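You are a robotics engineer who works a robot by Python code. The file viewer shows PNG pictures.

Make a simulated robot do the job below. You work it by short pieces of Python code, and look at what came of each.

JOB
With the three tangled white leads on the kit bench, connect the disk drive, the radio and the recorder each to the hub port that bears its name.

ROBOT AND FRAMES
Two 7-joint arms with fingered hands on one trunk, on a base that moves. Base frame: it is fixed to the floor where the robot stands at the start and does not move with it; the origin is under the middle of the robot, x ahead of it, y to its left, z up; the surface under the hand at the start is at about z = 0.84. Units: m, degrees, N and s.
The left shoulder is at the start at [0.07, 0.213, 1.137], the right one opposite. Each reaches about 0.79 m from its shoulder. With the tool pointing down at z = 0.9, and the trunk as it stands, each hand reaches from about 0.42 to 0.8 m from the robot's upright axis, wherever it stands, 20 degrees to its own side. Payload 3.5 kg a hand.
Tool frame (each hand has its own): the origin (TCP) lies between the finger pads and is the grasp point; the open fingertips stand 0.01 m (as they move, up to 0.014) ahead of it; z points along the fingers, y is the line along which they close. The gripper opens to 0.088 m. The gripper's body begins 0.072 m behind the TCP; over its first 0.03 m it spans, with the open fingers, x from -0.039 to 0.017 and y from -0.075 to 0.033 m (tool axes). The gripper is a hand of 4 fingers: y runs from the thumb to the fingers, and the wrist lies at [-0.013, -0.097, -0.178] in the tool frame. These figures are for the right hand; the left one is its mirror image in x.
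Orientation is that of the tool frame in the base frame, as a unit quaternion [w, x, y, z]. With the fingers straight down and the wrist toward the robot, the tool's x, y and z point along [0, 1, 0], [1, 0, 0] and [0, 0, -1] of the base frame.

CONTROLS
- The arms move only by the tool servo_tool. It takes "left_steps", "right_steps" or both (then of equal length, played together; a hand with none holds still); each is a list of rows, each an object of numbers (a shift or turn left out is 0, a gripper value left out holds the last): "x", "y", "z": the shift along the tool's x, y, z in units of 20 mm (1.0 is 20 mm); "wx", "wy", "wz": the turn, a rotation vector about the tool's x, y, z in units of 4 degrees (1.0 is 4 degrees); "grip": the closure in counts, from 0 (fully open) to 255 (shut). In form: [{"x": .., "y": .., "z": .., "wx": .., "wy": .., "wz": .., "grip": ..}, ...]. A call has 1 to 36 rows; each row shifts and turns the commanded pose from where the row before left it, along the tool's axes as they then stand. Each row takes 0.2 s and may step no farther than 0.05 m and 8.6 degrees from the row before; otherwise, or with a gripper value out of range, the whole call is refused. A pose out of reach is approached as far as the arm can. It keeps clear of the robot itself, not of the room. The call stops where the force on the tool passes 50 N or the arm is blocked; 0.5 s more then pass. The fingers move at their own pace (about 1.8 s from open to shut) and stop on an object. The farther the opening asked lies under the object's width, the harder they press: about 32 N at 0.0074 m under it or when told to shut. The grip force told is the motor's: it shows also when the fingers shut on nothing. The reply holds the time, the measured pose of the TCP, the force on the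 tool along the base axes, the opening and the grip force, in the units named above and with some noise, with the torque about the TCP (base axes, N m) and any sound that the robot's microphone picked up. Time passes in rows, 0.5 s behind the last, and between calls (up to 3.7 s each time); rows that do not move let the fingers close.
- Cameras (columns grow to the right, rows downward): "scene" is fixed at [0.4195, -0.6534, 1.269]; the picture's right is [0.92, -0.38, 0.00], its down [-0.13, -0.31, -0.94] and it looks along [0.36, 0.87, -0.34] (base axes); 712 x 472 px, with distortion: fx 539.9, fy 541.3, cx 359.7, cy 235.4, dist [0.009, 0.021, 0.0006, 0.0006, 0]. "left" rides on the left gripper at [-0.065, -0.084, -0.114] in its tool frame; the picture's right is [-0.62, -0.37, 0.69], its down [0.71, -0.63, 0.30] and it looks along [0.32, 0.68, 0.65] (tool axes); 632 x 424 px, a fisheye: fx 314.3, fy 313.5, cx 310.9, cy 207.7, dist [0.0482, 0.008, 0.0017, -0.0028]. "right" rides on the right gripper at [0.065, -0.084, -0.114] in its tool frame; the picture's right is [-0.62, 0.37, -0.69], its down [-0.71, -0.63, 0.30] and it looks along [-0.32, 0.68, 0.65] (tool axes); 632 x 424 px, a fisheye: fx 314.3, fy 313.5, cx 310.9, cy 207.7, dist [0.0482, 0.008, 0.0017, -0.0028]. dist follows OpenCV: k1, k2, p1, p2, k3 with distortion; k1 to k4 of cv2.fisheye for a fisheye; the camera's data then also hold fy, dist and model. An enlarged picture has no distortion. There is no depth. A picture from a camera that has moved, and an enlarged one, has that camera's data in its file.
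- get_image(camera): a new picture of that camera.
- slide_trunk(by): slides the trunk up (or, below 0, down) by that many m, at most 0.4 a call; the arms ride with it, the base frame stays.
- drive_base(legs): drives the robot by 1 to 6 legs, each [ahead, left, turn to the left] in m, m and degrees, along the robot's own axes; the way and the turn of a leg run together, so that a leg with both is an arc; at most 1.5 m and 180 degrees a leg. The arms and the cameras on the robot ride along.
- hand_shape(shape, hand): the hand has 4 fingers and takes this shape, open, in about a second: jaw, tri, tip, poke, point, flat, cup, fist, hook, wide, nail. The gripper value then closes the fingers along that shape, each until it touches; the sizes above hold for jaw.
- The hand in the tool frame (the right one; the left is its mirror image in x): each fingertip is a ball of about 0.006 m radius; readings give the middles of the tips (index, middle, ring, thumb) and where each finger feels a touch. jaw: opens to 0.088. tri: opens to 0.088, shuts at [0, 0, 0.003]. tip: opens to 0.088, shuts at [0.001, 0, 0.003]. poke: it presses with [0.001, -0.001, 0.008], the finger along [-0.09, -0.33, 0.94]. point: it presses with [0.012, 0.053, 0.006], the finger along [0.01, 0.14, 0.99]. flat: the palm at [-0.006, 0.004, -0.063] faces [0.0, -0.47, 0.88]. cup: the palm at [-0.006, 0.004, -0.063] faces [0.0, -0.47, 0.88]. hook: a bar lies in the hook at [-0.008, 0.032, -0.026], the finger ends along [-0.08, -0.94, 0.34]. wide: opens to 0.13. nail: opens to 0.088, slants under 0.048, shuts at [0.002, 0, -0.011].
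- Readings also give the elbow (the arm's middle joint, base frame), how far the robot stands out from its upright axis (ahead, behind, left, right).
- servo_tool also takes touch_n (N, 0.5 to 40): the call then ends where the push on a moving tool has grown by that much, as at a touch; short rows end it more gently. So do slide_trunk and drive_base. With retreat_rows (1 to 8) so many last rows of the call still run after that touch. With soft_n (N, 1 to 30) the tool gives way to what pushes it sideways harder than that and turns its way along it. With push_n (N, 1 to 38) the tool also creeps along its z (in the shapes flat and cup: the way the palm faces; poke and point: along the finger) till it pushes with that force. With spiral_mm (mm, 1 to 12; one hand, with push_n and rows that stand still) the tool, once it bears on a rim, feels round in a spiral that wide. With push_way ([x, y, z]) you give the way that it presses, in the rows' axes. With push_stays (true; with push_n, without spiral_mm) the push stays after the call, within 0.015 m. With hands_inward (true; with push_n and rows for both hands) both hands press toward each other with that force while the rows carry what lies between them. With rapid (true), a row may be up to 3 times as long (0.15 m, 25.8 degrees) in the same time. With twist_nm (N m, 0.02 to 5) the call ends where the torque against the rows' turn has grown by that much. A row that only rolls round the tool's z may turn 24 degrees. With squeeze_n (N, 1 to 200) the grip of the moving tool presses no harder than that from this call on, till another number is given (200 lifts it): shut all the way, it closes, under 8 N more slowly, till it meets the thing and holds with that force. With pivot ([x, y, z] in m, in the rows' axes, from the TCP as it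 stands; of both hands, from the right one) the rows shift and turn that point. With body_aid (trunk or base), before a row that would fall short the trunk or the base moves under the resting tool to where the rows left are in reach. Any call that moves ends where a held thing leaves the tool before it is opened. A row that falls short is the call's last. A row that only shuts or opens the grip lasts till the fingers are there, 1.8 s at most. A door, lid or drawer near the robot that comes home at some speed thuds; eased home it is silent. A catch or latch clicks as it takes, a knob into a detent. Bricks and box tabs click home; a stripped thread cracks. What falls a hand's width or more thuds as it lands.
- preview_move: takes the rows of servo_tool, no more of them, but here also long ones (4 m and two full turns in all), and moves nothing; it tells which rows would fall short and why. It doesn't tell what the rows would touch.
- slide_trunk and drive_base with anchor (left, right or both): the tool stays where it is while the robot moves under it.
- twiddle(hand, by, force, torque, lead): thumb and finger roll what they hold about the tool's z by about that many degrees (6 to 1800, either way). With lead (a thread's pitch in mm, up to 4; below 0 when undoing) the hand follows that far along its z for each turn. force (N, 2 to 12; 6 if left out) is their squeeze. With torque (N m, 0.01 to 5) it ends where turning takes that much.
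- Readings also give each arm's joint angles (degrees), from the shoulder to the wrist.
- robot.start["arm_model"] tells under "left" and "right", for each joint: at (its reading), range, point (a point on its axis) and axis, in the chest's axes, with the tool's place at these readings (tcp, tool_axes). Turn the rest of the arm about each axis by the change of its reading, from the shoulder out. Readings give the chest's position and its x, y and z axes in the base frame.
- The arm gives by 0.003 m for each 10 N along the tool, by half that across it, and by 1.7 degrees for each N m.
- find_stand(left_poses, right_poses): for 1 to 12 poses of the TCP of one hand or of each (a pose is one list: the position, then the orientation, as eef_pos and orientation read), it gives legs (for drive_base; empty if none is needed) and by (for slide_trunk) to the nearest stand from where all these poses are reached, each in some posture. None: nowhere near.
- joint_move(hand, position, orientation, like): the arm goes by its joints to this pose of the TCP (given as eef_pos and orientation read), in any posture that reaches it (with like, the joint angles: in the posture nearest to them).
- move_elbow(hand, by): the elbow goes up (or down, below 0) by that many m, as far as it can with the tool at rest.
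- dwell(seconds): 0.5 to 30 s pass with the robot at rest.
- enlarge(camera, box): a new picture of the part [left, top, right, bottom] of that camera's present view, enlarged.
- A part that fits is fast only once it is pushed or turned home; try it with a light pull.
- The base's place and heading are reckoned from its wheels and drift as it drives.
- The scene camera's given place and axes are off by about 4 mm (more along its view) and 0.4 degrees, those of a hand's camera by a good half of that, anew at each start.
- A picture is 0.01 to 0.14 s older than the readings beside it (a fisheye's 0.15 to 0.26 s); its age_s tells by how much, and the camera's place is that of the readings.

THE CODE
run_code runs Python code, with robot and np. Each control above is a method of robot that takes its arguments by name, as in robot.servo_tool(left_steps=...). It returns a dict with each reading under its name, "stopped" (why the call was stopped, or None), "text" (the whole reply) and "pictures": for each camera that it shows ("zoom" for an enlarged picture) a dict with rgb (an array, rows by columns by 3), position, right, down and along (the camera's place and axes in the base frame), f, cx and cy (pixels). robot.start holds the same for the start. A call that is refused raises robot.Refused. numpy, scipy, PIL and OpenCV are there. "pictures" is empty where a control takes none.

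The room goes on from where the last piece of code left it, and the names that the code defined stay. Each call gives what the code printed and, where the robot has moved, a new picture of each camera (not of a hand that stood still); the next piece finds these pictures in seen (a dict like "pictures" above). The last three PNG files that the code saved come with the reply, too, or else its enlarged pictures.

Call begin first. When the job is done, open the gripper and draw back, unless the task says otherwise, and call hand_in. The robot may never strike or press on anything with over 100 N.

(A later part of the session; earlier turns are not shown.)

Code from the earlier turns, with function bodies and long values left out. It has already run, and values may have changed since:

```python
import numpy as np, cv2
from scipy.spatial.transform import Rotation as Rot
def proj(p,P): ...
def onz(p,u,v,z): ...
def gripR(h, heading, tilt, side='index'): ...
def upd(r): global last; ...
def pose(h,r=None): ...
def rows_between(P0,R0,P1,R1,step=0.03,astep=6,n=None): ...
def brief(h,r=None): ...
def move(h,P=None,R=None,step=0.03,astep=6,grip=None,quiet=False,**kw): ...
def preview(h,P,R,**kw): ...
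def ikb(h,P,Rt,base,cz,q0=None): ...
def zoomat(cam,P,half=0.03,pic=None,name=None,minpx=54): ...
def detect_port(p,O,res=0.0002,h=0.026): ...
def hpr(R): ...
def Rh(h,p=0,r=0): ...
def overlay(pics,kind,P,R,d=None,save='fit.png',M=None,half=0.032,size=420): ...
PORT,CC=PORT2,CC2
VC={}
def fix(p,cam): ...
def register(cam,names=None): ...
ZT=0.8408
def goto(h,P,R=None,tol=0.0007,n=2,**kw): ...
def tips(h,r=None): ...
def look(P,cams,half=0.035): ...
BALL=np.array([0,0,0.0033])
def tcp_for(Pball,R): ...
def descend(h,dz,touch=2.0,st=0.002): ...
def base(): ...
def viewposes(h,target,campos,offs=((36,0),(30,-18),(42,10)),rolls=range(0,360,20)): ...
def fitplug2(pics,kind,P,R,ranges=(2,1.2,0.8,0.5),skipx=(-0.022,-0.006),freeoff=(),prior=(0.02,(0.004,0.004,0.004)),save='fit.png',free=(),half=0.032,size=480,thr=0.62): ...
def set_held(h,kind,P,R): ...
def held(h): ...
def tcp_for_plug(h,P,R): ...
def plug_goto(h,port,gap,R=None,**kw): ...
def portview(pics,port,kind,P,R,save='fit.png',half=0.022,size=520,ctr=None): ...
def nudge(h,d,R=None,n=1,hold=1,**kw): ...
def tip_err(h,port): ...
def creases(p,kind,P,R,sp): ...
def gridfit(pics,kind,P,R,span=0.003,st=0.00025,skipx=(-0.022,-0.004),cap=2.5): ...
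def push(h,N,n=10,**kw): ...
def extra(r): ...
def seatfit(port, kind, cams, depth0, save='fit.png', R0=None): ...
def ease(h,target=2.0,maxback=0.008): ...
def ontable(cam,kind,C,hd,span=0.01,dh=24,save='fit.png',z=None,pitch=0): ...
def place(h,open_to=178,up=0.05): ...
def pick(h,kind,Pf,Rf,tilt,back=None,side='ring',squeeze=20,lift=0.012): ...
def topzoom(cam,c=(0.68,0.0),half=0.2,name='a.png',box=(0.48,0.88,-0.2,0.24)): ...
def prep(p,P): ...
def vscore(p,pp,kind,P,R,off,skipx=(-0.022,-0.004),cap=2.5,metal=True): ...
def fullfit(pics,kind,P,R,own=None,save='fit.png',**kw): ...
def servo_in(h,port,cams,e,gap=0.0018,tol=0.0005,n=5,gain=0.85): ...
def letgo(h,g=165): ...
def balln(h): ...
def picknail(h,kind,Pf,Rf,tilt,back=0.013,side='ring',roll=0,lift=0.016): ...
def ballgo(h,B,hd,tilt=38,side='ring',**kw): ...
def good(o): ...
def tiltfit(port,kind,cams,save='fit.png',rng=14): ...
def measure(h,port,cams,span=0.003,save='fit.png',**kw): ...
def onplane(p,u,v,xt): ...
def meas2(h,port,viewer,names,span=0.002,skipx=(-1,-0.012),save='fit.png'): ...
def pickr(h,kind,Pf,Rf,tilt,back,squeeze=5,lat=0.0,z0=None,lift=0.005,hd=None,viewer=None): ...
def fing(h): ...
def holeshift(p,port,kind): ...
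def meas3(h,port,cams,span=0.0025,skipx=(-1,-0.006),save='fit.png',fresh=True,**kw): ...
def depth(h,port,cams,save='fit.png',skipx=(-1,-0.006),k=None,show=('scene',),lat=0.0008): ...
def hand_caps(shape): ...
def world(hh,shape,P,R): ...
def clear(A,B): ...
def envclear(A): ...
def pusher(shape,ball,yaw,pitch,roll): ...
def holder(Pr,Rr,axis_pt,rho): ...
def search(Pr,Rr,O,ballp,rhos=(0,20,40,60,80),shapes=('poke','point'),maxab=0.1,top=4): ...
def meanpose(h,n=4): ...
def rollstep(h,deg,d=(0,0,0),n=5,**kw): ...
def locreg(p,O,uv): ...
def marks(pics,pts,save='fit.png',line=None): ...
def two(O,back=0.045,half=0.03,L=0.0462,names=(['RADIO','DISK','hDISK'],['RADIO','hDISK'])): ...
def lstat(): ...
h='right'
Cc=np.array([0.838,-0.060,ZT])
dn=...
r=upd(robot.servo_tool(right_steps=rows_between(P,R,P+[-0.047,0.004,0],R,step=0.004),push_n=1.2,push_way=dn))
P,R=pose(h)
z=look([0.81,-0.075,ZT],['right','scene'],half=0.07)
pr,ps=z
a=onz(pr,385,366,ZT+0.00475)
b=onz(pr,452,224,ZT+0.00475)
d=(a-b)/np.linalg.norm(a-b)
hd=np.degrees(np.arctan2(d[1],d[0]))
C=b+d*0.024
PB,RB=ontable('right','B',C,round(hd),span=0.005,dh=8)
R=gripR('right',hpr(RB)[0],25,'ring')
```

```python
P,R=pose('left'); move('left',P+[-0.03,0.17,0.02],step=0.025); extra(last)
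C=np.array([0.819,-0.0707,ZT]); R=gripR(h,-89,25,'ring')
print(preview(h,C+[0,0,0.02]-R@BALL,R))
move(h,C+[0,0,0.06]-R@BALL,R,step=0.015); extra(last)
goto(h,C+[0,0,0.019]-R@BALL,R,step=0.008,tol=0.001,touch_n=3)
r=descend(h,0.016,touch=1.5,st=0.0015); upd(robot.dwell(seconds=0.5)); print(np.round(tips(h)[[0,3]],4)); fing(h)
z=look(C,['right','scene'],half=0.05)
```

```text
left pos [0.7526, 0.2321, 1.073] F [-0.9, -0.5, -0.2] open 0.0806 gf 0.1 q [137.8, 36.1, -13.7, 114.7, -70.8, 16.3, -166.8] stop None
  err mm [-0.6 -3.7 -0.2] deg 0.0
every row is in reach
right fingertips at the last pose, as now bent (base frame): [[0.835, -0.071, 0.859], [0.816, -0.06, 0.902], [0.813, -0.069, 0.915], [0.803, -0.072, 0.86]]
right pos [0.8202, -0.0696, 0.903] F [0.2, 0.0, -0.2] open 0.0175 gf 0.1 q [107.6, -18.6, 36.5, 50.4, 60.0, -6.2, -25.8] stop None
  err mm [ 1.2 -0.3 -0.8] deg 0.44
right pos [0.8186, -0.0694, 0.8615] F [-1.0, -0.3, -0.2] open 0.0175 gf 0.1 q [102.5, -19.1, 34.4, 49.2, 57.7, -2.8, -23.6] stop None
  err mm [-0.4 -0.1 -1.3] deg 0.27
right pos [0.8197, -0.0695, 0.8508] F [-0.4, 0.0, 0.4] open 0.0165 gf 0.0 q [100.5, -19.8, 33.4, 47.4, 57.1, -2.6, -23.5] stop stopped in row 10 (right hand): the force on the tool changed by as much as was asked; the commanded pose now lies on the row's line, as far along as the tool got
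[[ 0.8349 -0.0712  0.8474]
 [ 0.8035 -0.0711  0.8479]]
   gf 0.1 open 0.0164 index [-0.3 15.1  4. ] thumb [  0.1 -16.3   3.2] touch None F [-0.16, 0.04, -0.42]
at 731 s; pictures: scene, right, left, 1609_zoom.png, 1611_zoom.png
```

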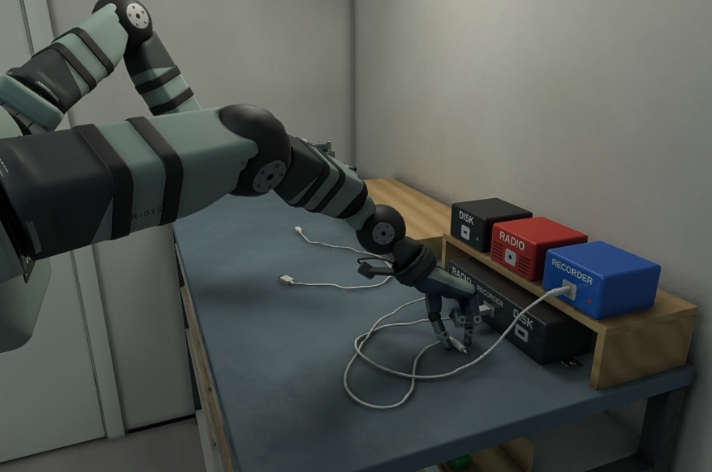

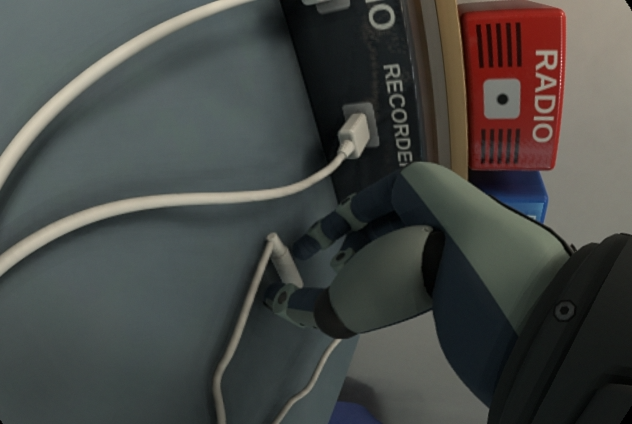

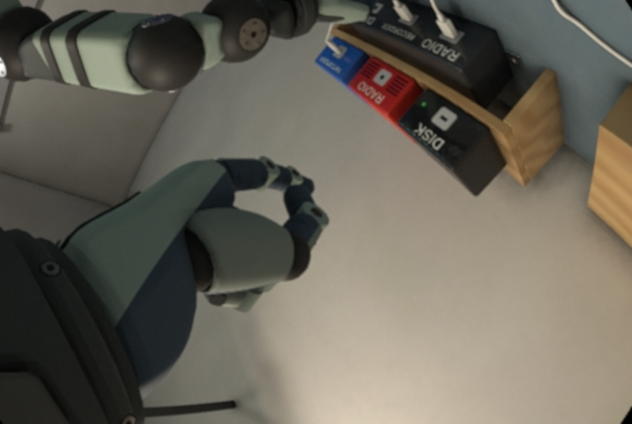

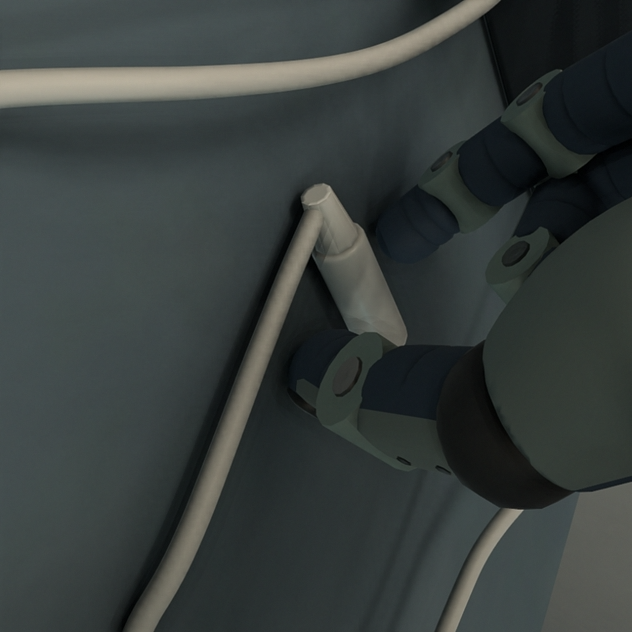

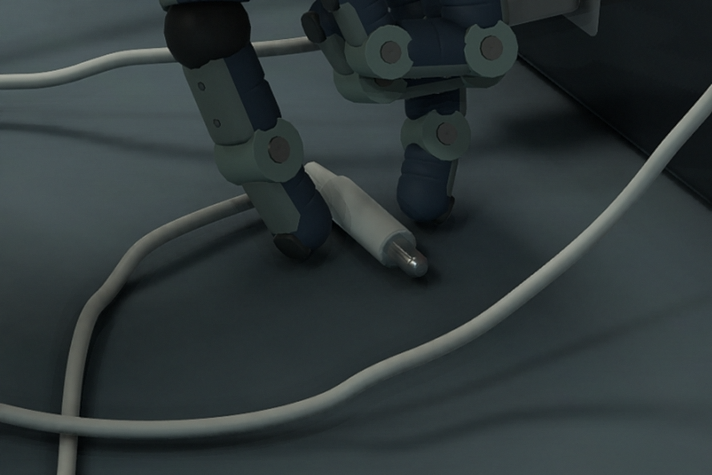

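```python
upd(robot.servo_tool(right_steps=[{'grip':255},{},{}],squeeze_n=4)); fing(h)
P,R=pose(h); move(h,P+[0,0,0.003],step=0.002); fing(h)
z0=P[2]; Bn=np.array([0.826,-0.066,P[2]+0.003+(R@BALL)[2]])
r=ballgo(h,Bn,-5,25,step=0.004,astep=4); fing(h)
descend(h,0.005,touch=1.0,st=0.001); fing(h)
upd(robot.servo_tool(right_steps=[{'grip':200},{},{}])); P,R=pose(h); move(h,P+[0,0,0.02],step=0.005); extra(last)
ballgo(h,[0.81,-0.066,0.90],-5,50,step=0.012); upd(robot.dwell(seconds=0.6))
PB,RB=ontable('right','B',[0.826,-0.066],-8)
```

```text
gf 4.0 open 0.0031 index [0.7 7.7 3.7] thumb [-0.7 -9.7  2.3] touch [[1.7, 3.1, 4.6], None, None, [1.3, -5.9, 4.1]] F [0.23, -0.08, 0.63]
right pos [0.8192, -0.0681, 0.8539] F [-0.4, 0.7, -0.6] open 0.0031 gf 4.4 q [100.8, -19.8, 33.5, 47.5, 57.3, -2.8, -23.6] stop None
  err mm [-0.4  1.4 -0.3] deg 0.3
   gf 4.4 open 0.0031 index [0.5 6.2 4.3] thumb [-0.7 -9.7  2.3] touch [[2.0, 2.8, 4.9], None, None, [1.1, -6.6, 4.5]] F [-0.4, 0.7, -0.6]
right pos [0.8235, -0.0667, 0.8548] F [-0.6, -0.9, -0.5] open 0.0031 gf 4.5 q [108.0, 4.7, 18.2, 66.8, -17.9, -16.1, -87.1] stop None
  err mm [-1.1 -0.8  0.6] deg 0.34
   gf 4.5 open 0.0031 index [0.5 6.2 4.3] thumb [-0.7 -9.7  2.3] touch [[2.3, 1.7, 4.9], None, None, [1.1, -5.9, 5.5]] F [-0.6, -0.9, -0.5]
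right pos [0.8234, -0.0656, 0.8529] F [0.3, -1.0, 0.4] open 0.0016 gf 4.2 q [107.7, 4.6, 18.3, 66.7, -17.8, -16.0, -87.0] stop stopped in row 4 (right hand): the force on the tool changed by as much as was asked; the commanded pose now lies on the row's line, as far along as the tool got
   gf 4.2 open 0.0016 index [0.5 6.2 4.3] thumb [ 2.1 -8.9  3.2] touch [[2.1, 2.0, 4.7], None, None, [2.2, -5.0, 5.0]] F [0.3, -1.0, 0.4]
right pos [0.8246, -0.0675, 0.8737] F [-0.5, -0.1, 0.1] open 0.0169 gf 0.0 q [110.7, 4.9, 18.2, 68.2, -17.6, -17.1, -86.0] stop None
  err mm [-0.8  0.2  0.2] deg 0.28
right pos [0.807, -0.0671, 0.9014] F [0.2, -0.6, 0.6] open 0.0169 gf 0.0 q [119.2, 4.4, 13.9, 93.1, -23.0, 19.5, -104.2] stop None
  err mm [-0.5 -1.3 -0.7] deg 0.17
centre [ 0.8187 -0.0695  0.8456] heading -9.0 score 0.95
at 744 s; pictures: scene, right, fit.png
```

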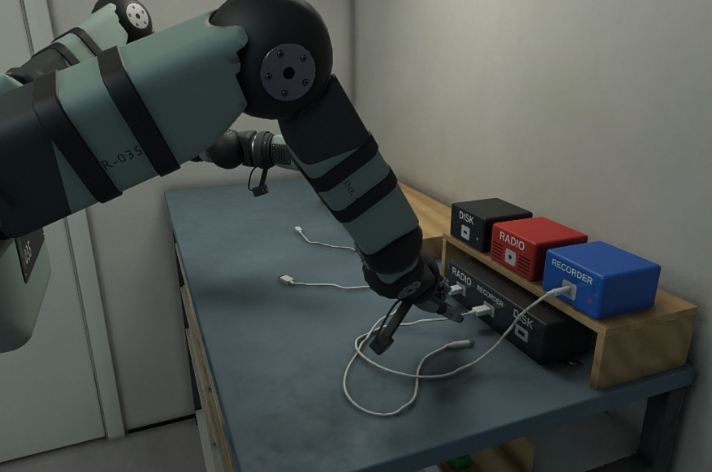

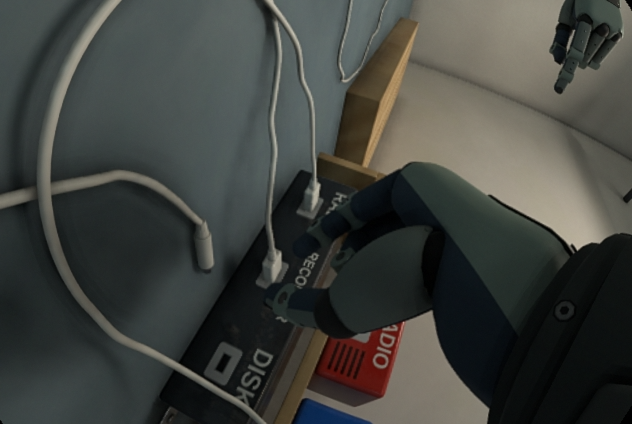

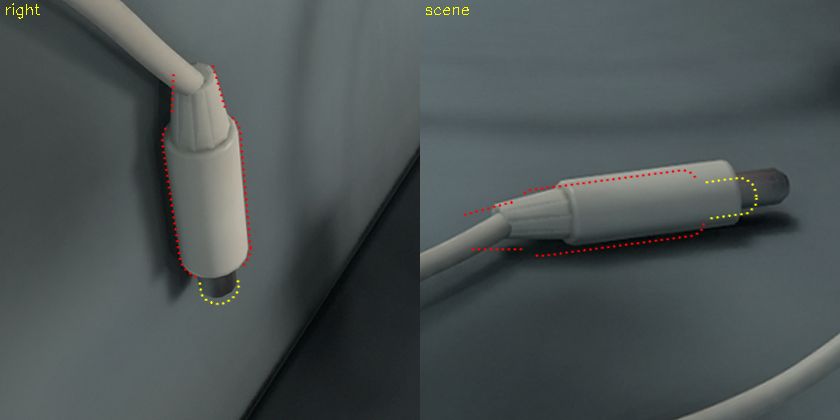

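```python
PB,RB=ontable('scene','B',[0.824,-0.069],-9,span=0.005,dh=8,save=None)
VC.clear(); register('right',['hRADIO','DISK'])
pics=look(PB-RB[:,0]*0.013,['right','scene'],half=0.045); overlay(pics,'B',PB,RB,size=520)
```

```text
centre [ 0.8257 -0.069   0.8456] heading -10.0 score 0.89
right no ports seen
at 744 s; pictures: fit.png
```

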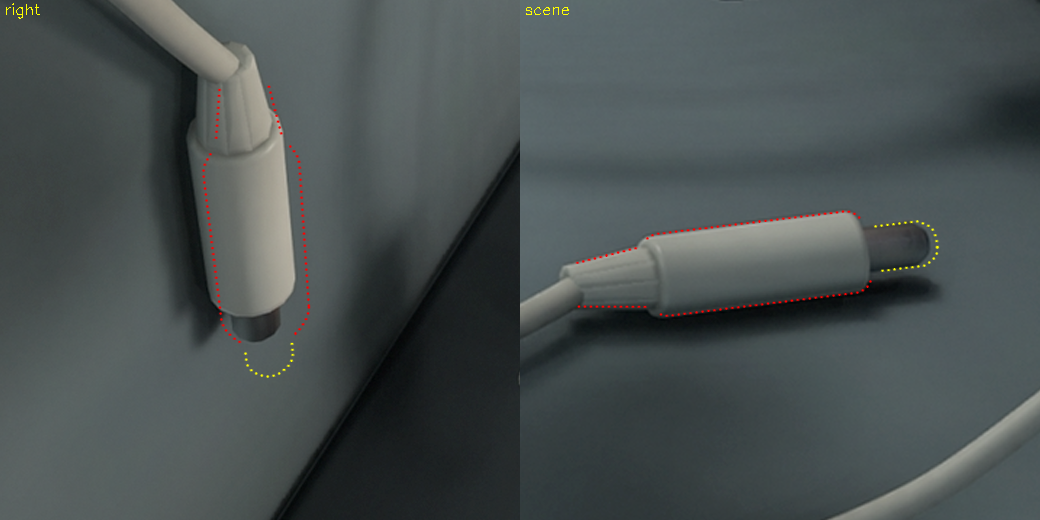

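```python
O=PORT['RADIO']; VC.clear()
Rg=gripR('right',0,54,'ring'); Pg=O-[0.006+0.016,0,0]-Rg@BALL
ballp=O-[0.006+0.037+0.005,0,0]
for rho in (30,38):
    Ph,Rhh=holder(Pg,Rg,O,rho); A=world('right','tip',Ph,Rhh)
    q,e_,ea=ikb('right',Ph+[0.006,0,0],Rhh,base(),1.135,np.array([85,20,30,35,-58,-12,-87.])); print(rho,np.round(q),round(e_*1000,1),round(envclear(A)*1000))
    for yaw in (-5,0):
        P,R=pusher('point',ballp,yaw,0,0); B=world('left','point',P,R); q,e_,ea=ikb('left',P,R,base(),1.135,np.array([100,-9,22,65,-28,44,-132.]))
        print('   yaw',yaw,round(clear(A,B)*1000,1),round(envclear(B)*1000),np.round(q),round(e_*1000,1))
P,R=pusher('point',ballp+[-0.045,0.13,0.03],-3,0,0); print(preview('left',P,R))
move('left',P,R,step=0.02); extra(last); upd(robot.dwell(seconds=0.5))
```

```text
30 [ 93.   9.  27.  45. -44.  -0. -93.] 0.0 15
   yaw -5 1.8 34 [ 104.    2.   10.   75.  -47.   43. -139.] 0.0
   yaw 0 -0.0 34 [ 106.    0.   13.   79.  -41.   49. -137.] 0.0
38 [ 86.   9.  32.  38. -49.  -1. -90.] 0.0 15
   yaw -5 5.9 34 [ 104.    2.   10.   75.  -47.   43. -139.] 0.0
   yaw 0 5.1 34 [ 106.    0.   13.   79.  -41.   49. -137.] 0.0
every row is in reach
left fingertips at the last pose, as now bent (base frame): [[0.836, 0.095, 0.983], [0.782, 0.149, 1.001], [0.777, 0.15, 1.014], [0.812, 0.119, 0.978]]
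left pos [0.832, 0.1468, 0.9925] F [-0.6, 0.7, 0.1] open 0.0806 gf 0.1 q [112.8, 23.9, 6.9, 95.0, -63.9, 32.5, -161.6] stop None
  err mm [ 1.9 -0.3 -1.2] deg 0.27
at 747 s; pictures: scene, left
```

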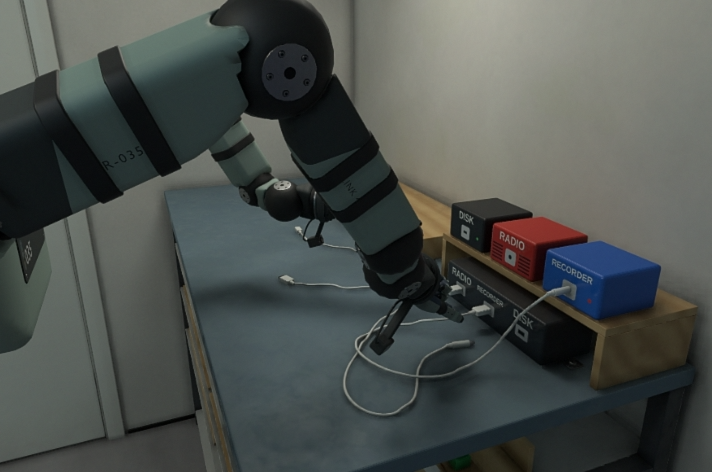

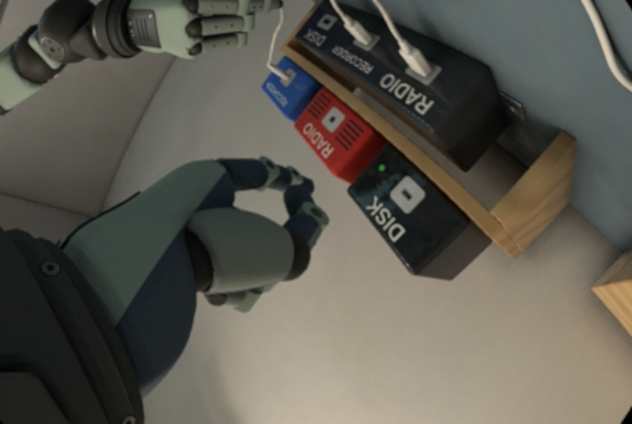

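```python
RB=Rh(-9.5); PB=np.array([0.8237,-0.0688,ZT+0.00475])+RB[:,0]*0.013
def pickr(h,kind,Pf,Rf,tilt,back,squeeze=5,lat=0.0,z0=None,lift=0.005,hd=None,pushn=1.5):
    hd=hpr(Rf)[0] if hd is None else hd; z0=ZT if z0 is None else z0
    Rg=gripR(h,hd,tilt,'ring'); C=Pf-Rf[:,0]*back+Rf[:,1]*lat; C[2]=z0+0.006+0.012
    goto(h,C-Rg@BALL,Rg,step=0.008,tol=0.0009,touch_n=3)
    r=descend(h,0.017,touch=1.5,st=0.0015); upd(robot.dwell(seconds=0.5)); T=tips(h)[[0,3]]
    print(' touch',last.get(h+'_touch'),' tips in plug frame mm',np.round((T-Pf)@Rf*1000,1))
    if not r['stopped'] or T[:,2].mean()>z0+0.0085: print('NOT ON THE BENCH'); return False
    P,R=pose(h); dn=[float(a) for a in R.T@np.array([0,0,-1.])]
    r=upd(robot.servo_tool(**{h+'_steps':[{},{},{'grip':255},{},{},{}]},squeeze_n=squeeze,push_n=pushn,push_way=dn)); brief(h); extra(r); fing(h)
    set_held(h,kind,Pf,Rf)
    P,R=pose(h); move(h,P+[0,0,lift],step=0.002); extra(last); upd(robot.dwell(seconds=0.6)); fing(h)
    return True
ok=pickr(h,'B',PB,RB,54,0.0145,squeeze=4.5,lift=0.008,pushn=2.5)
overlay(look(held(h)[0]-RB[:,0]*0.014,[h,'scene'],half=0.045),'B',*held(h),half=0.035,size=640)
```

```text
right pos [0.8196, -0.0696, 0.8606] F [-0.1, -0.1, 0.8] open 0.0169 gf 0.0 q [111.5, 2.2, 13.8, 89.0, -21.6, 29.1, -104.9] stop None
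  err mm [ 0.  -1.5 -0.1] deg 0.26
right pos [0.8199, -0.0685, 0.8476] F [0.4, -0.4, 1.2] open 0.0194 gf 0.1 q [109.3, 2.6, 14.5, 87.6, -21.6, 29.3, -106.1] stop stopped in row 12 (right hand): the force on the tool changed by as much as was asked; the commanded pose now lies on the row's line, as far along as the tool got
 touch None  tips in plug frame mm [[-14.2  14.1   1.7]
 [-14.9 -16.3   0.7]]
right pos [0.821, -0.0673, 0.8486] F [0.0, 0.4, 3.5] open 0.0021 gf 4.6 q [109.1, 2.5, 14.5, 87.2, -21.9, 29.4, -106.2] stop None
   gf 4.6 open 0.0021 index [1.2 9.1 3.4] thumb [-0.7 -7.9  3.3] touch [[2.0, 8.1, 7.2], None, None, [1.4, -3.7, 2.9]] F [-0.11, 0.56, 2.95]
right pos [0.8195, -0.0694, 0.8559] F [1.0, 0.2, -0.1] open 0.0 gf 2.7 q [110.7, 2.7, 14.5, 88.8, -21.6, 29.3, -105.9] stop None
  err mm [-1.5 -2.1 -0.7] deg 0.16
   gf 3.2 open 0.0 index [0.4 8.  4.5] thumb [-0.7 -7.9  3.3] touch [[1.3, 4.7, 5.2], None, None, [0.5, -3.6, 4.3]] F [-0.06, 0.02, 0.11]
at 757 s; pictures: scene, right, fit.png
```

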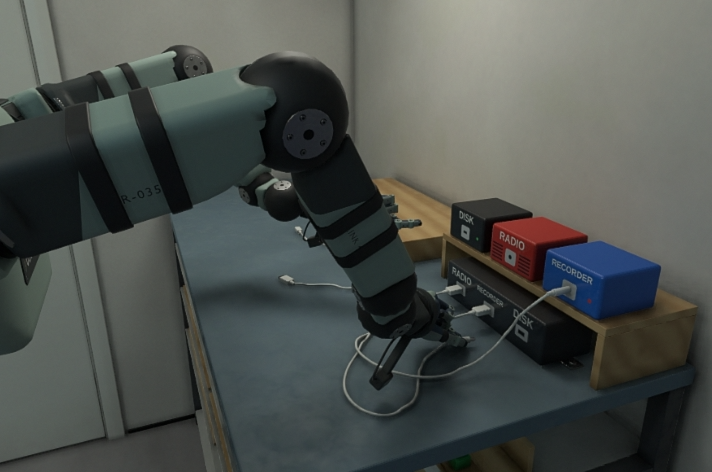

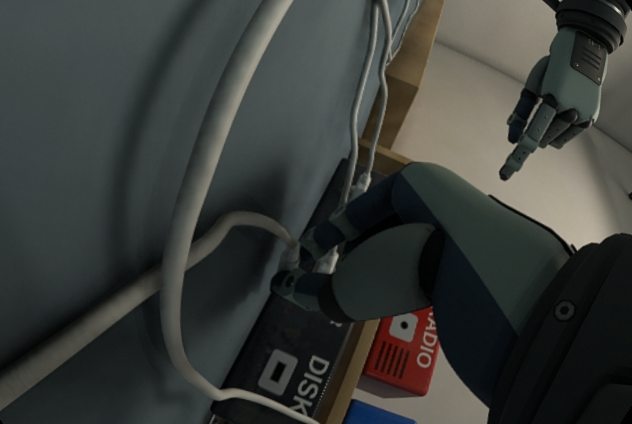

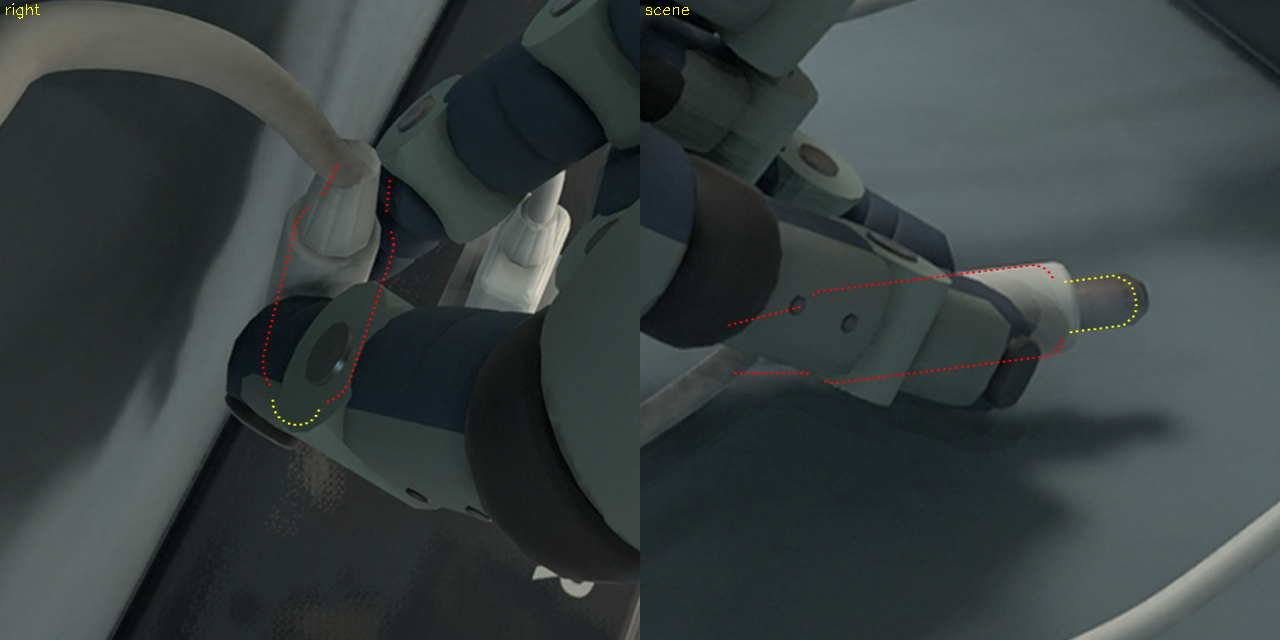

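```python
r=ballgo(h,[0.83,-0.066,0.915],-5,54,step=0.008,astep=3); fing(h)
if not r['stopped']: r=ballgo(h,[0.888,-0.032,0.955],0,54,step=0.008,astep=3); upd(robot.dwell(seconds=0.5)); fing(h)
VC.clear(); register('left',['RADIO','DISK'])
P,R=held(h); pics=look(P,['left','scene','right'],half=0.04)
P,R=fullfit(pics[:2],'B',P,R,skipx=(-0.024,-0.008)); set_held(h,'B',P,R)
portview(pics,'RADIO','B',P,R,half=0.035,ctr=P-[0.005,0,0]); print(np.round(tip_err(h,'RADIO')*1000,1))
```

```text
right pos [0.8281, -0.0656, 0.9141] F [-0.6, 0.6, -0.8] open 0.0 gf 2.8 q [119.1, 3.5, 13.7, 89.9, -23.0, 20.5, -104.8] stop None
  err mm [ 0.8  0.2 -2.8] deg 0.44
   gf 2.8 open 0.0 index [1.1 8.9 3.9] thumb [-0.7 -7.9  3.3] touch [[0.7, 5.6, 4.6], None, None, [0.1, -4.2, 3.3]] F [-0.6, 0.6, -0.8]
right pos [0.886, -0.0315, 0.9593] F [0.1, -0.8, -0.2] open 0.0005 gf 2.5 q [115.4, 0.5, 15.6, 68.5, -23.7, 2.6, -99.3] stop None
  err mm [0.7 0.5 2.4] deg 0.54
   gf 2.7 open 0.0005 index [1.3 9.3 4.9] thumb [ 0.8 -8.1  2.9] touch [[1.9, 4.9, 5.0], None, None, [1.8, -4.9, 3.8]] F [-0.03, -0.09, -0.33]
reg left ['RADIO', 'DISK'] [ 0.05 -0.87  0.52] [-0.26 -0.13 -0.41] max res 0.26
P [ 0.9049 -0.0316  0.9554] hpr [ 0.2 -4.2  0.5] score 0.48
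[-15.7  -0.2   1.7]
at 762 s; pictures: scene, right, fit.png
```

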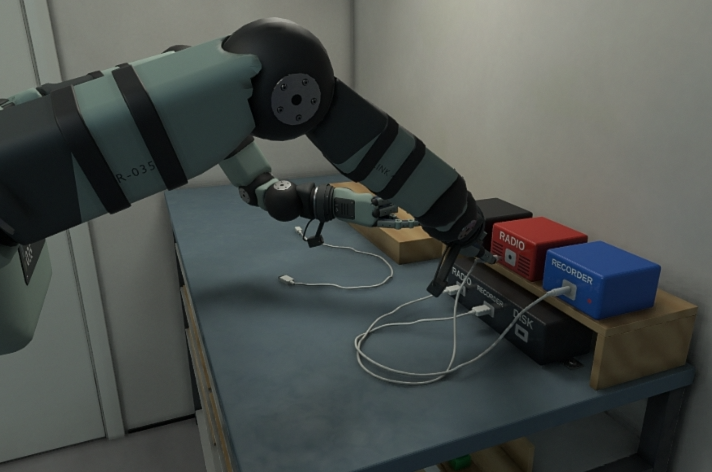

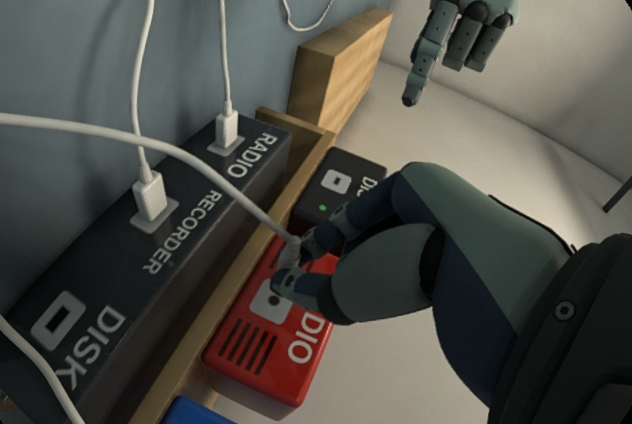

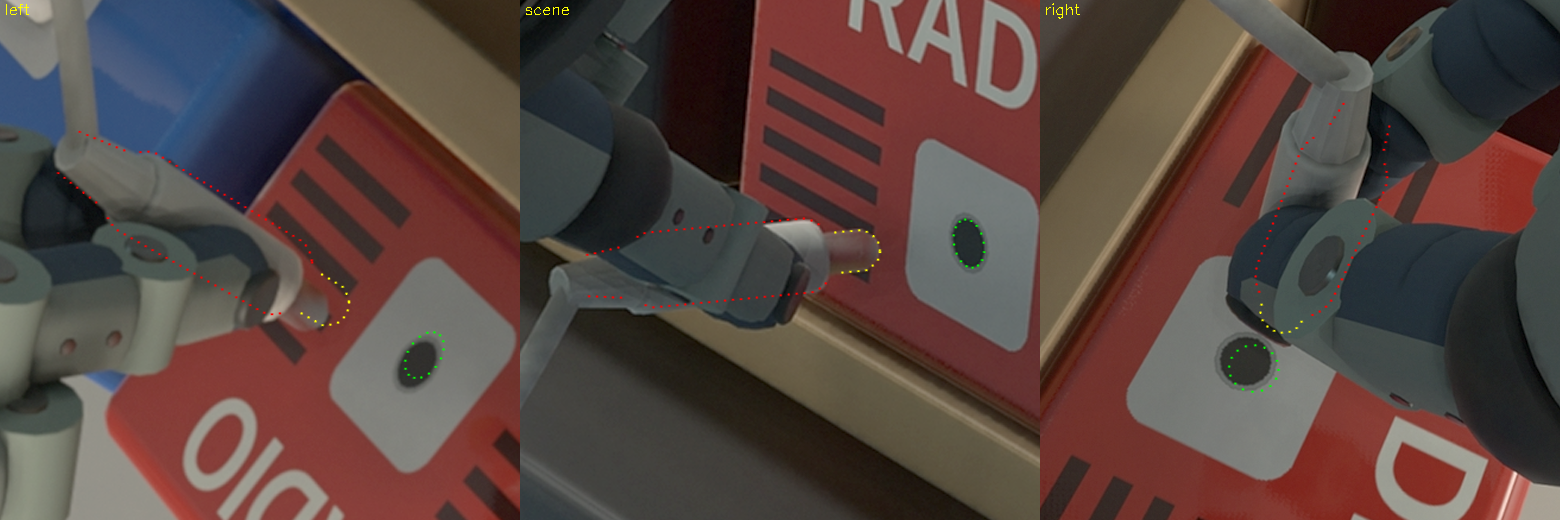

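```python
def regpics(port,kind,cams,ctr,half=0.04):
    VC.clear(); out=[]
    for p in look(ctr,cams,half=half):
        if p['cam']!='scene':
            d,dm,s=holeshift(p,port,kind); print('   ',p['cam'],'hole shift mm',np.round(dm,2),'contrast',round(float(s))); p=dict(p,cx=p['cx']+d[0],cy=p['cy']+d[1])
        out.append(p)
    return out
pics=regpics('RADIO','B',['left','scene','right'],O-[0.025,0,0])
P0=np.array([0.9045,-0.0312,0.9557])
P,R=fullfit(pics,'B',P0,np.eye(3),skipx=(-0.018,-0.008)); set_held(h,'B',P,R)
portview(pics,'RADIO','B',P,R,half=0.035,ctr=P-[0.005,0,0]); print(np.round(tip_err(h,'RADIO')*1000,1))
```

```text
left hole shift mm [0.4  0.55] contrast 46
    right hole shift mm [-1.08 -0.92] contrast 50
P [ 0.9042 -0.032   0.9554] hpr [-6. -0.  0.] score 0.57
[-16.4  -1.6   2.3]
at 762 s; pictures: fit.png
```

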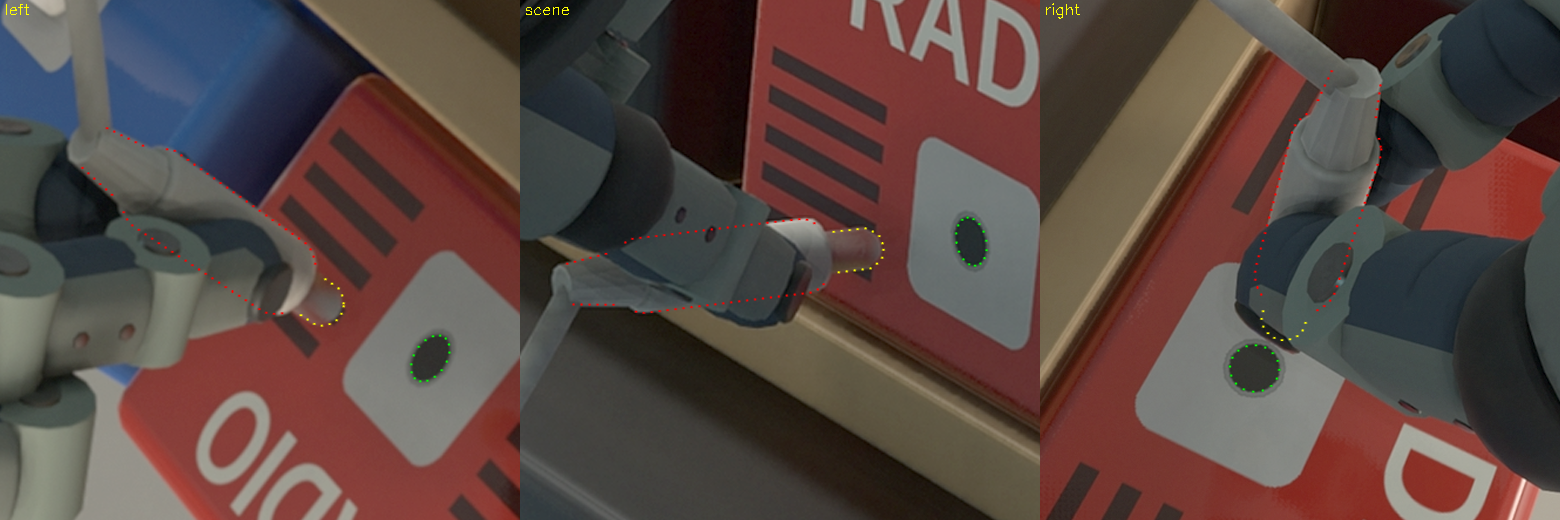

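```python
R40=Rot.from_rotvec([np.radians(40),0,0]).as_matrix()
r=plug_goto(h,'RADIO',0.008,R=R40,step=0.004,astep=4,n=0,touch_n=3); fing(h)
if not r['stopped']:
    tail=held(h)[0]-[0.037,0,0]
    for d,st in (([-0.035,0.03,0.008],0.02),([-0.014,0,0],0.008)):
        P,R=pusher('point',tail+[-0.005,0,0]+d,-5,0,0); r=move('left',P,R,step=st); extra(r)
        if r['stopped']: break
upd(robot.dwell(seconds=0.5)); fing(h); print(last['left_fingertips'][0])
pics=regpics('RADIO','B',['left','right','scene'],O-[0.025,0,0])
P,R=held(h); P,R=fullfit(pics[:2],'B',P,R,skipx=(-0.018,-0.008)); set_held(h,'B',P,R)
portview(pics,'RADIO','B',P,R,half=0.04,ctr=P-[0.012,0,0]); print(np.round(tip_err(h,'RADIO')*1000,1),'dir',np.round(R[:,0],3))
```

```text
right pos [0.8946, -0.0354, 0.9546] F [0.1, 0.0, 0.0] open 0.0003 gf 3.1 q [84.4, 10.9, 31.2, 37.5, -57.8, -2.5, -92.6] stop None
  err mm [ 0.  -0.7 -0.7] deg 0.53
   gf 3.1 open 0.0003 index [1.3 9.3 4.9] thumb [ 0.4 -8.2  3.4] touch [[2.3, 5.3, 5.6], None, None, [0.8, -4.3, 4.4]] F [0.1, 0.0, 0.0]
left pos [0.8311, 0.0479, 0.9703] F [0.3, 0.1, 0.1] open 0.0806 gf 0.0 q [107.6, 13.0, 14.6, 92.7, -59.0, 42.0, -161.1] stop None
  err mm [ 0.2  1.2 -0.7] deg 0.34
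left pos [0.8514, 0.014, 0.9643] F [0.2, -1.0, -0.1] open 0.0806 gf 0.1 q [104.7, 8.8, 18.3, 84.9, -51.5, 42.0, -154.6] stop None
  err mm [-0.5 -2.7  1.3] deg 0.18
   gf 2.4 open 0.0003 index [1.3 9.3 4.9] thumb [ 0.4 -8.2  3.4] touch [[1.9, 5.5, 5.1], None, None, [0.9, -3.5, 4.1]] F [0.05, 0.13, -0.06]
[-0.0113, 0.052, -0.0002]
    left hole shift mm [ 1.09 -0.54] contrast 54
    right hole shift mm [ 0.13 -0.46] contrast 39
P [ 0.9131 -0.0317  0.9534] hpr [ 2.1  1.8 39.8] score 0.58
[-7.5  0.   0.6] dir [0.999 0.037 0.032]
at 770 s; pictures: scene, right, left, fit.png
```

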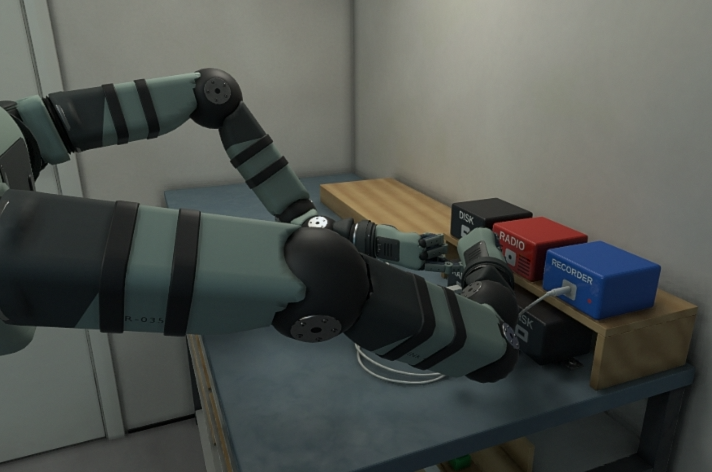

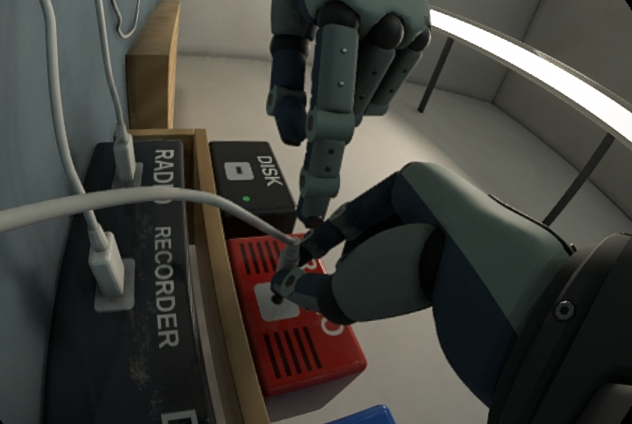

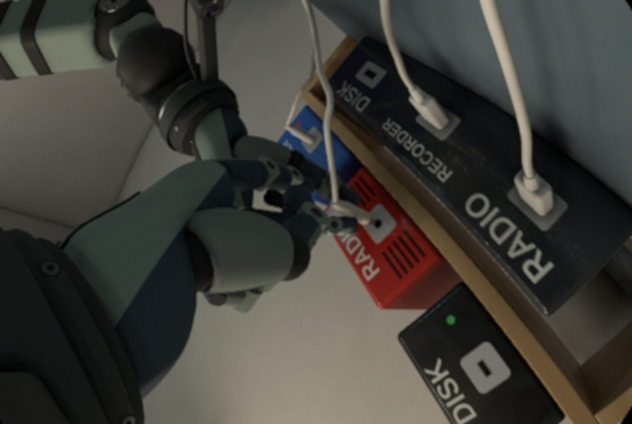

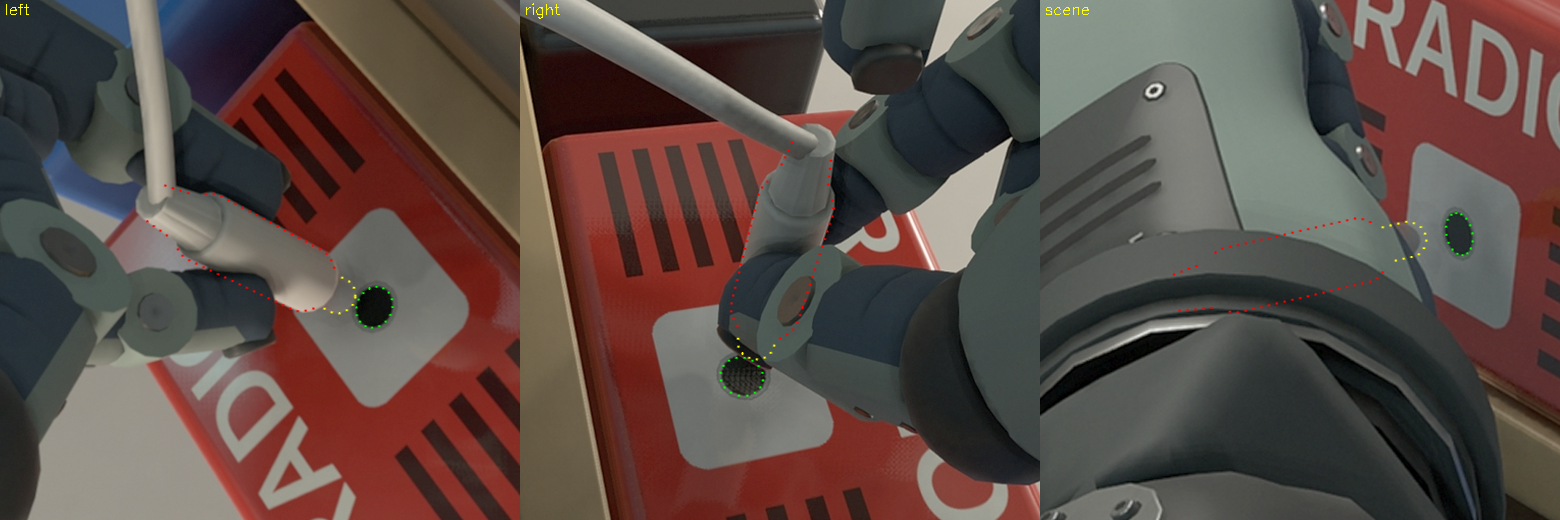

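```python
nudge(h,[0.0045,0,-0.0005],n=4,hold=2); upd(robot.dwell(seconds=0.5)); fing(h)
SHs={}
def fitB(save='fit.png',fresh=True,metal=True):
    VC.clear(); out=[]
    for p in look(O-[0.02,0,0],['left','right','scene'],half=0.04):
        if p['cam']!='scene':
            if p['cam']=='right' or not fresh: d=bezelshift(p,'RADIO')
            else: d=holeshift(p,'RADIO','B')[0]
            p=dict(p,cx=p['cx']+d[0],cy=p['cy']+d[1])
        out.append(p)
    P,R=held(h); P,s=gridfit(out[:2],'B',P,R,span=0.0025,skipx=(-0.018,-0.008)); P,s=gridfit(out[:2],'B',P,R,span=0.0004,st=0.0001,skipx=(-0.018,-0.008)); set_held(h,'B',P,R)
    portview(out,'RADIO','B',P,R,half=0.03,ctr=O-[0.014,0,0],save=save); e=tip_err(h,'RADIO'); print('tip err',np.round(e*1000,2),round(s,2)); return e,out
# bezel outline: measure its size once in the scene picture
ps=zoomat('scene',PORT['DISK'],0.03); d=detect_port(ps,PORT['DISK']); print(d[2] if d else None)
ps=pics[1]; d=detect_port(ps,O); print(d[2] if d else None)
```

```text
moved mm [ 4.7 -1.4 -0.9] asked [ 4.5  0.  -0.5] F [-1.2, -0.8, -0.1] chest z 1.1349 
   gf 3.0 open 0.0003 index [1.3 9.3 4.9] thumb [ 1.2 -8.8  3.6] touch [[2.3, 5.0, 4.8], None, None, [2.4, -3.6, 4.2]] F [-0.14, 0.14, -0.07]
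(np.float64(40.0), np.float64(37.400000000000006), 1255.4400000000003, np.float64(10.152777699509492))
(np.float64(25.6), np.float64(22.6), 369.8400000000001, np.float64(3.9318630379359414))
at 772 s; pictures: scene, right, 1687_zoom.png
```

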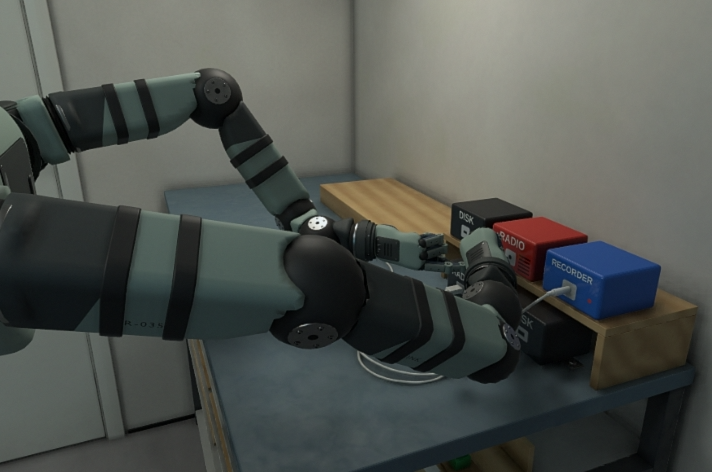

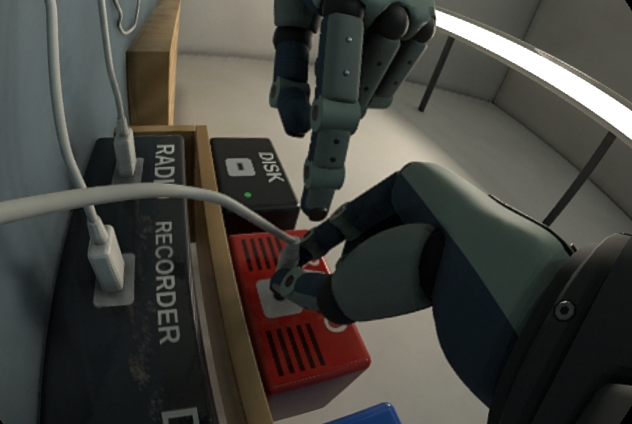

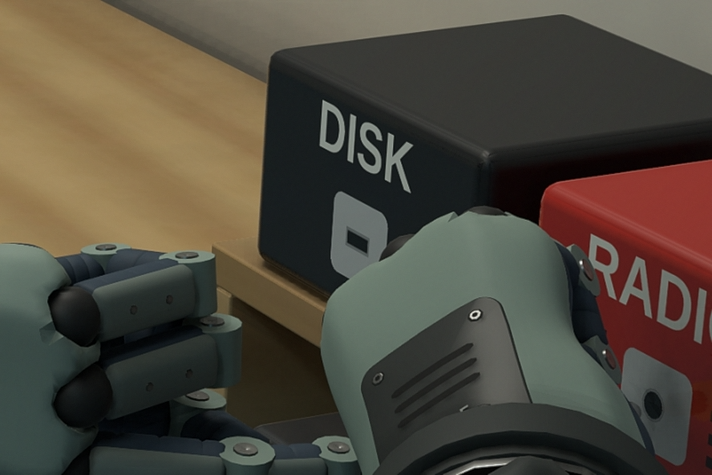

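```python
BZ=dict(w=25.0,h=22.0,cy=0.0,cz=0.0)
def bez_pts(w,hh,cy,cz):
    q=[];n=[]
    for t in np.linspace(-1,1,17):
        for s in (-1,1):
            q.append([0,cy+t*(w/2-4),cz+s*hh/2]); n.append([0,0,s]); q.append([0,cy+s*w/2,cz+t*(hh/2-4)]); n.append([0,s,0])
    return np.array(q)/1000,np.array(n)/1000
def bez_score(p,port,D,**b):
    im=p['rgb'].astype(np.float32); g=cv2.GaussianBlur(np.clip((im[...,0]-im[...,1])/(im[...,0]+im[...,1]+8),0,0.45),(0,0),1.2)
    q,n=bez_pts(b['w'],b['h'],b['cy'],b['cz']); O_=PORT[port]
    smp=lambda q:cv2.remap(g,(q[None,:,0]+D[:,None,0]).astype(np.float32),(q[None,:,1]+D[:,None,1]).astype(np.float32),cv2.INTER_LINEAR)
    return (smp(proj(p,O_+q+0.25*n))-smp(proj(p,O_+q-0.25*n))).mean(1)
def bezelshift(p,port):
    sc=p['f']/np.linalg.norm(PORT[port]-p['position'])/1000; gr=np.arange(-3,3.01,0.06)*sc; D=np.array(np.meshgrid(gr,gr)).reshape(2,-1).T
    s=bez_score(p,port,D,**BZ); d=D[s>s.max()*0.985].mean(0); print('   ',p['cam'],'bezel shift mm',np.round(d/sc,2),round(float(s.max()),3)); return d
Z=np.zeros((1,2))
for it in range(3):
    for k,rg in (('w',np.arange(23,27,0.1)),('h',np.arange(20,24,0.1)),('cy',np.arange(-1,1,0.05)),('cz',np.arange(-1,1,0.05))):
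        BZ[k]=float(rg[np.argmax([sum(bez_score(p,'RADIO',Z,**dict(BZ,**{k:v}))[0] for p in pics[:2]) for v in rg])])
print(BZ); [bezelshift(p,'RADIO') for p in pics[:2]]
e,out=fitB(fresh=False)
```

```text
{'w': 25.600000000000037, 'h': 22.300000000000033, 'cy': 8.881784197001252e-16, 'cz': -0.2999999999999994}
    left bezel shift mm [ 0.11 -0.01] 0.265
    right bezel shift mm [0.18 0.06] 0.212
    left bezel shift mm [ 1.1  -0.35] 0.261
    right bezel shift mm [ 0.46 -0.55] 0.187
tip err [-4.77  0.48 -0.32] 0.61
at 772 s; pictures: fit.png
```

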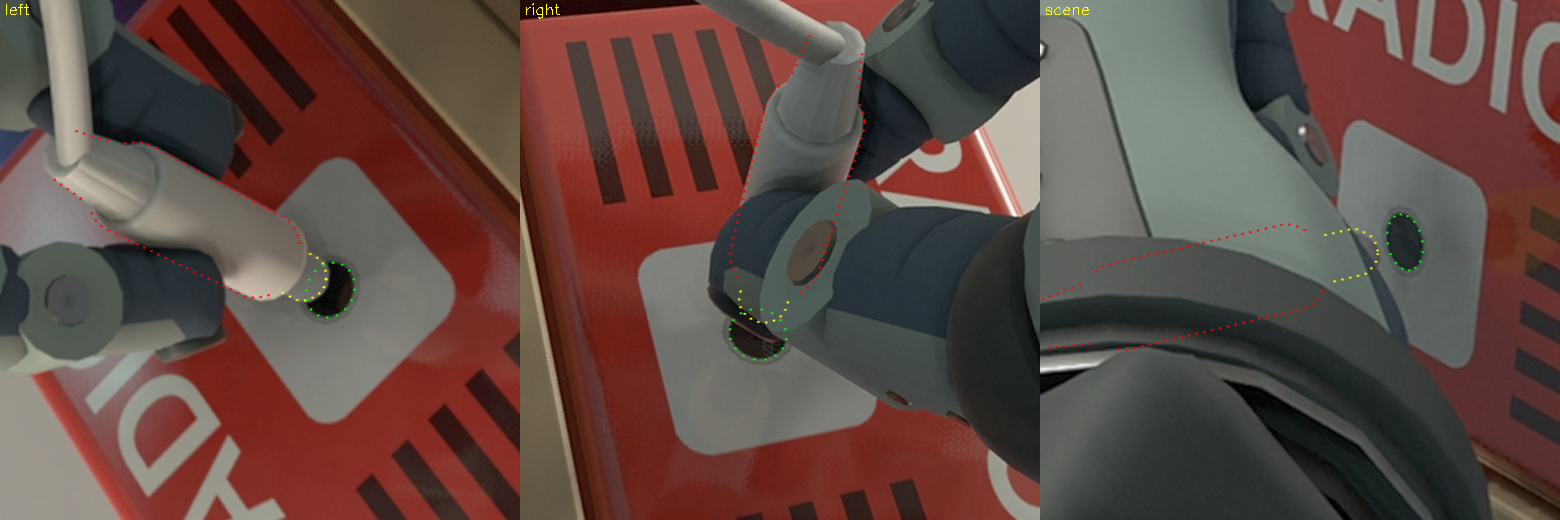

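```python
nudge(h,[0.002,-0.0004,0.0003],n=2,hold=1)
nudge(h,[0.007,0,0],n=8,touch_n=1.3); upd(robot.dwell(seconds=0.5)); fing(h)
e,out=fitB(fresh=False); P,R=held(h); T=P-R[:,0]*0.037; print('tail',np.round((T-O)*1000,1),'left ball',np.round((tips('left')[0]-O)*1000,1))
```

```text
moved mm [ 1.  -0.5 -1. ] asked [ 2.  -0.4  0.3] F [0.5, -0.6, 1.3] chest z 1.1349 
  moved mm [ 4.3 -0.2  0.5] asked [7. 0. 0.] F [-1.6, -0.5, -0.7] chest z 1.1349 stopped in row 5 (right hand): the force on the tool changed by as much as was asked; the commanded pose now lies on the row's line, as far along as the tool got
   gf 3.5 open 0.0001 index [1.3 9.3 4.9] thumb [ 1.2 -8.8  3.6] touch [[2.2, 4.8, 5.3], None, None, [1.7, -3.2, 3.7]] F [-0.89, 0.2, -0.11]
    left bezel shift mm [ 1.05 -0.39] 0.233
    right bezel shift mm [0.33 0.81] 0.198
tip err [ 0.28  0.88 -0.57] 0.65
tail [-45.7  -0.8  -2. ] left ball [-75.8  -6.9  -0.8]
at 774 s; pictures: scene, right, fit.png
```

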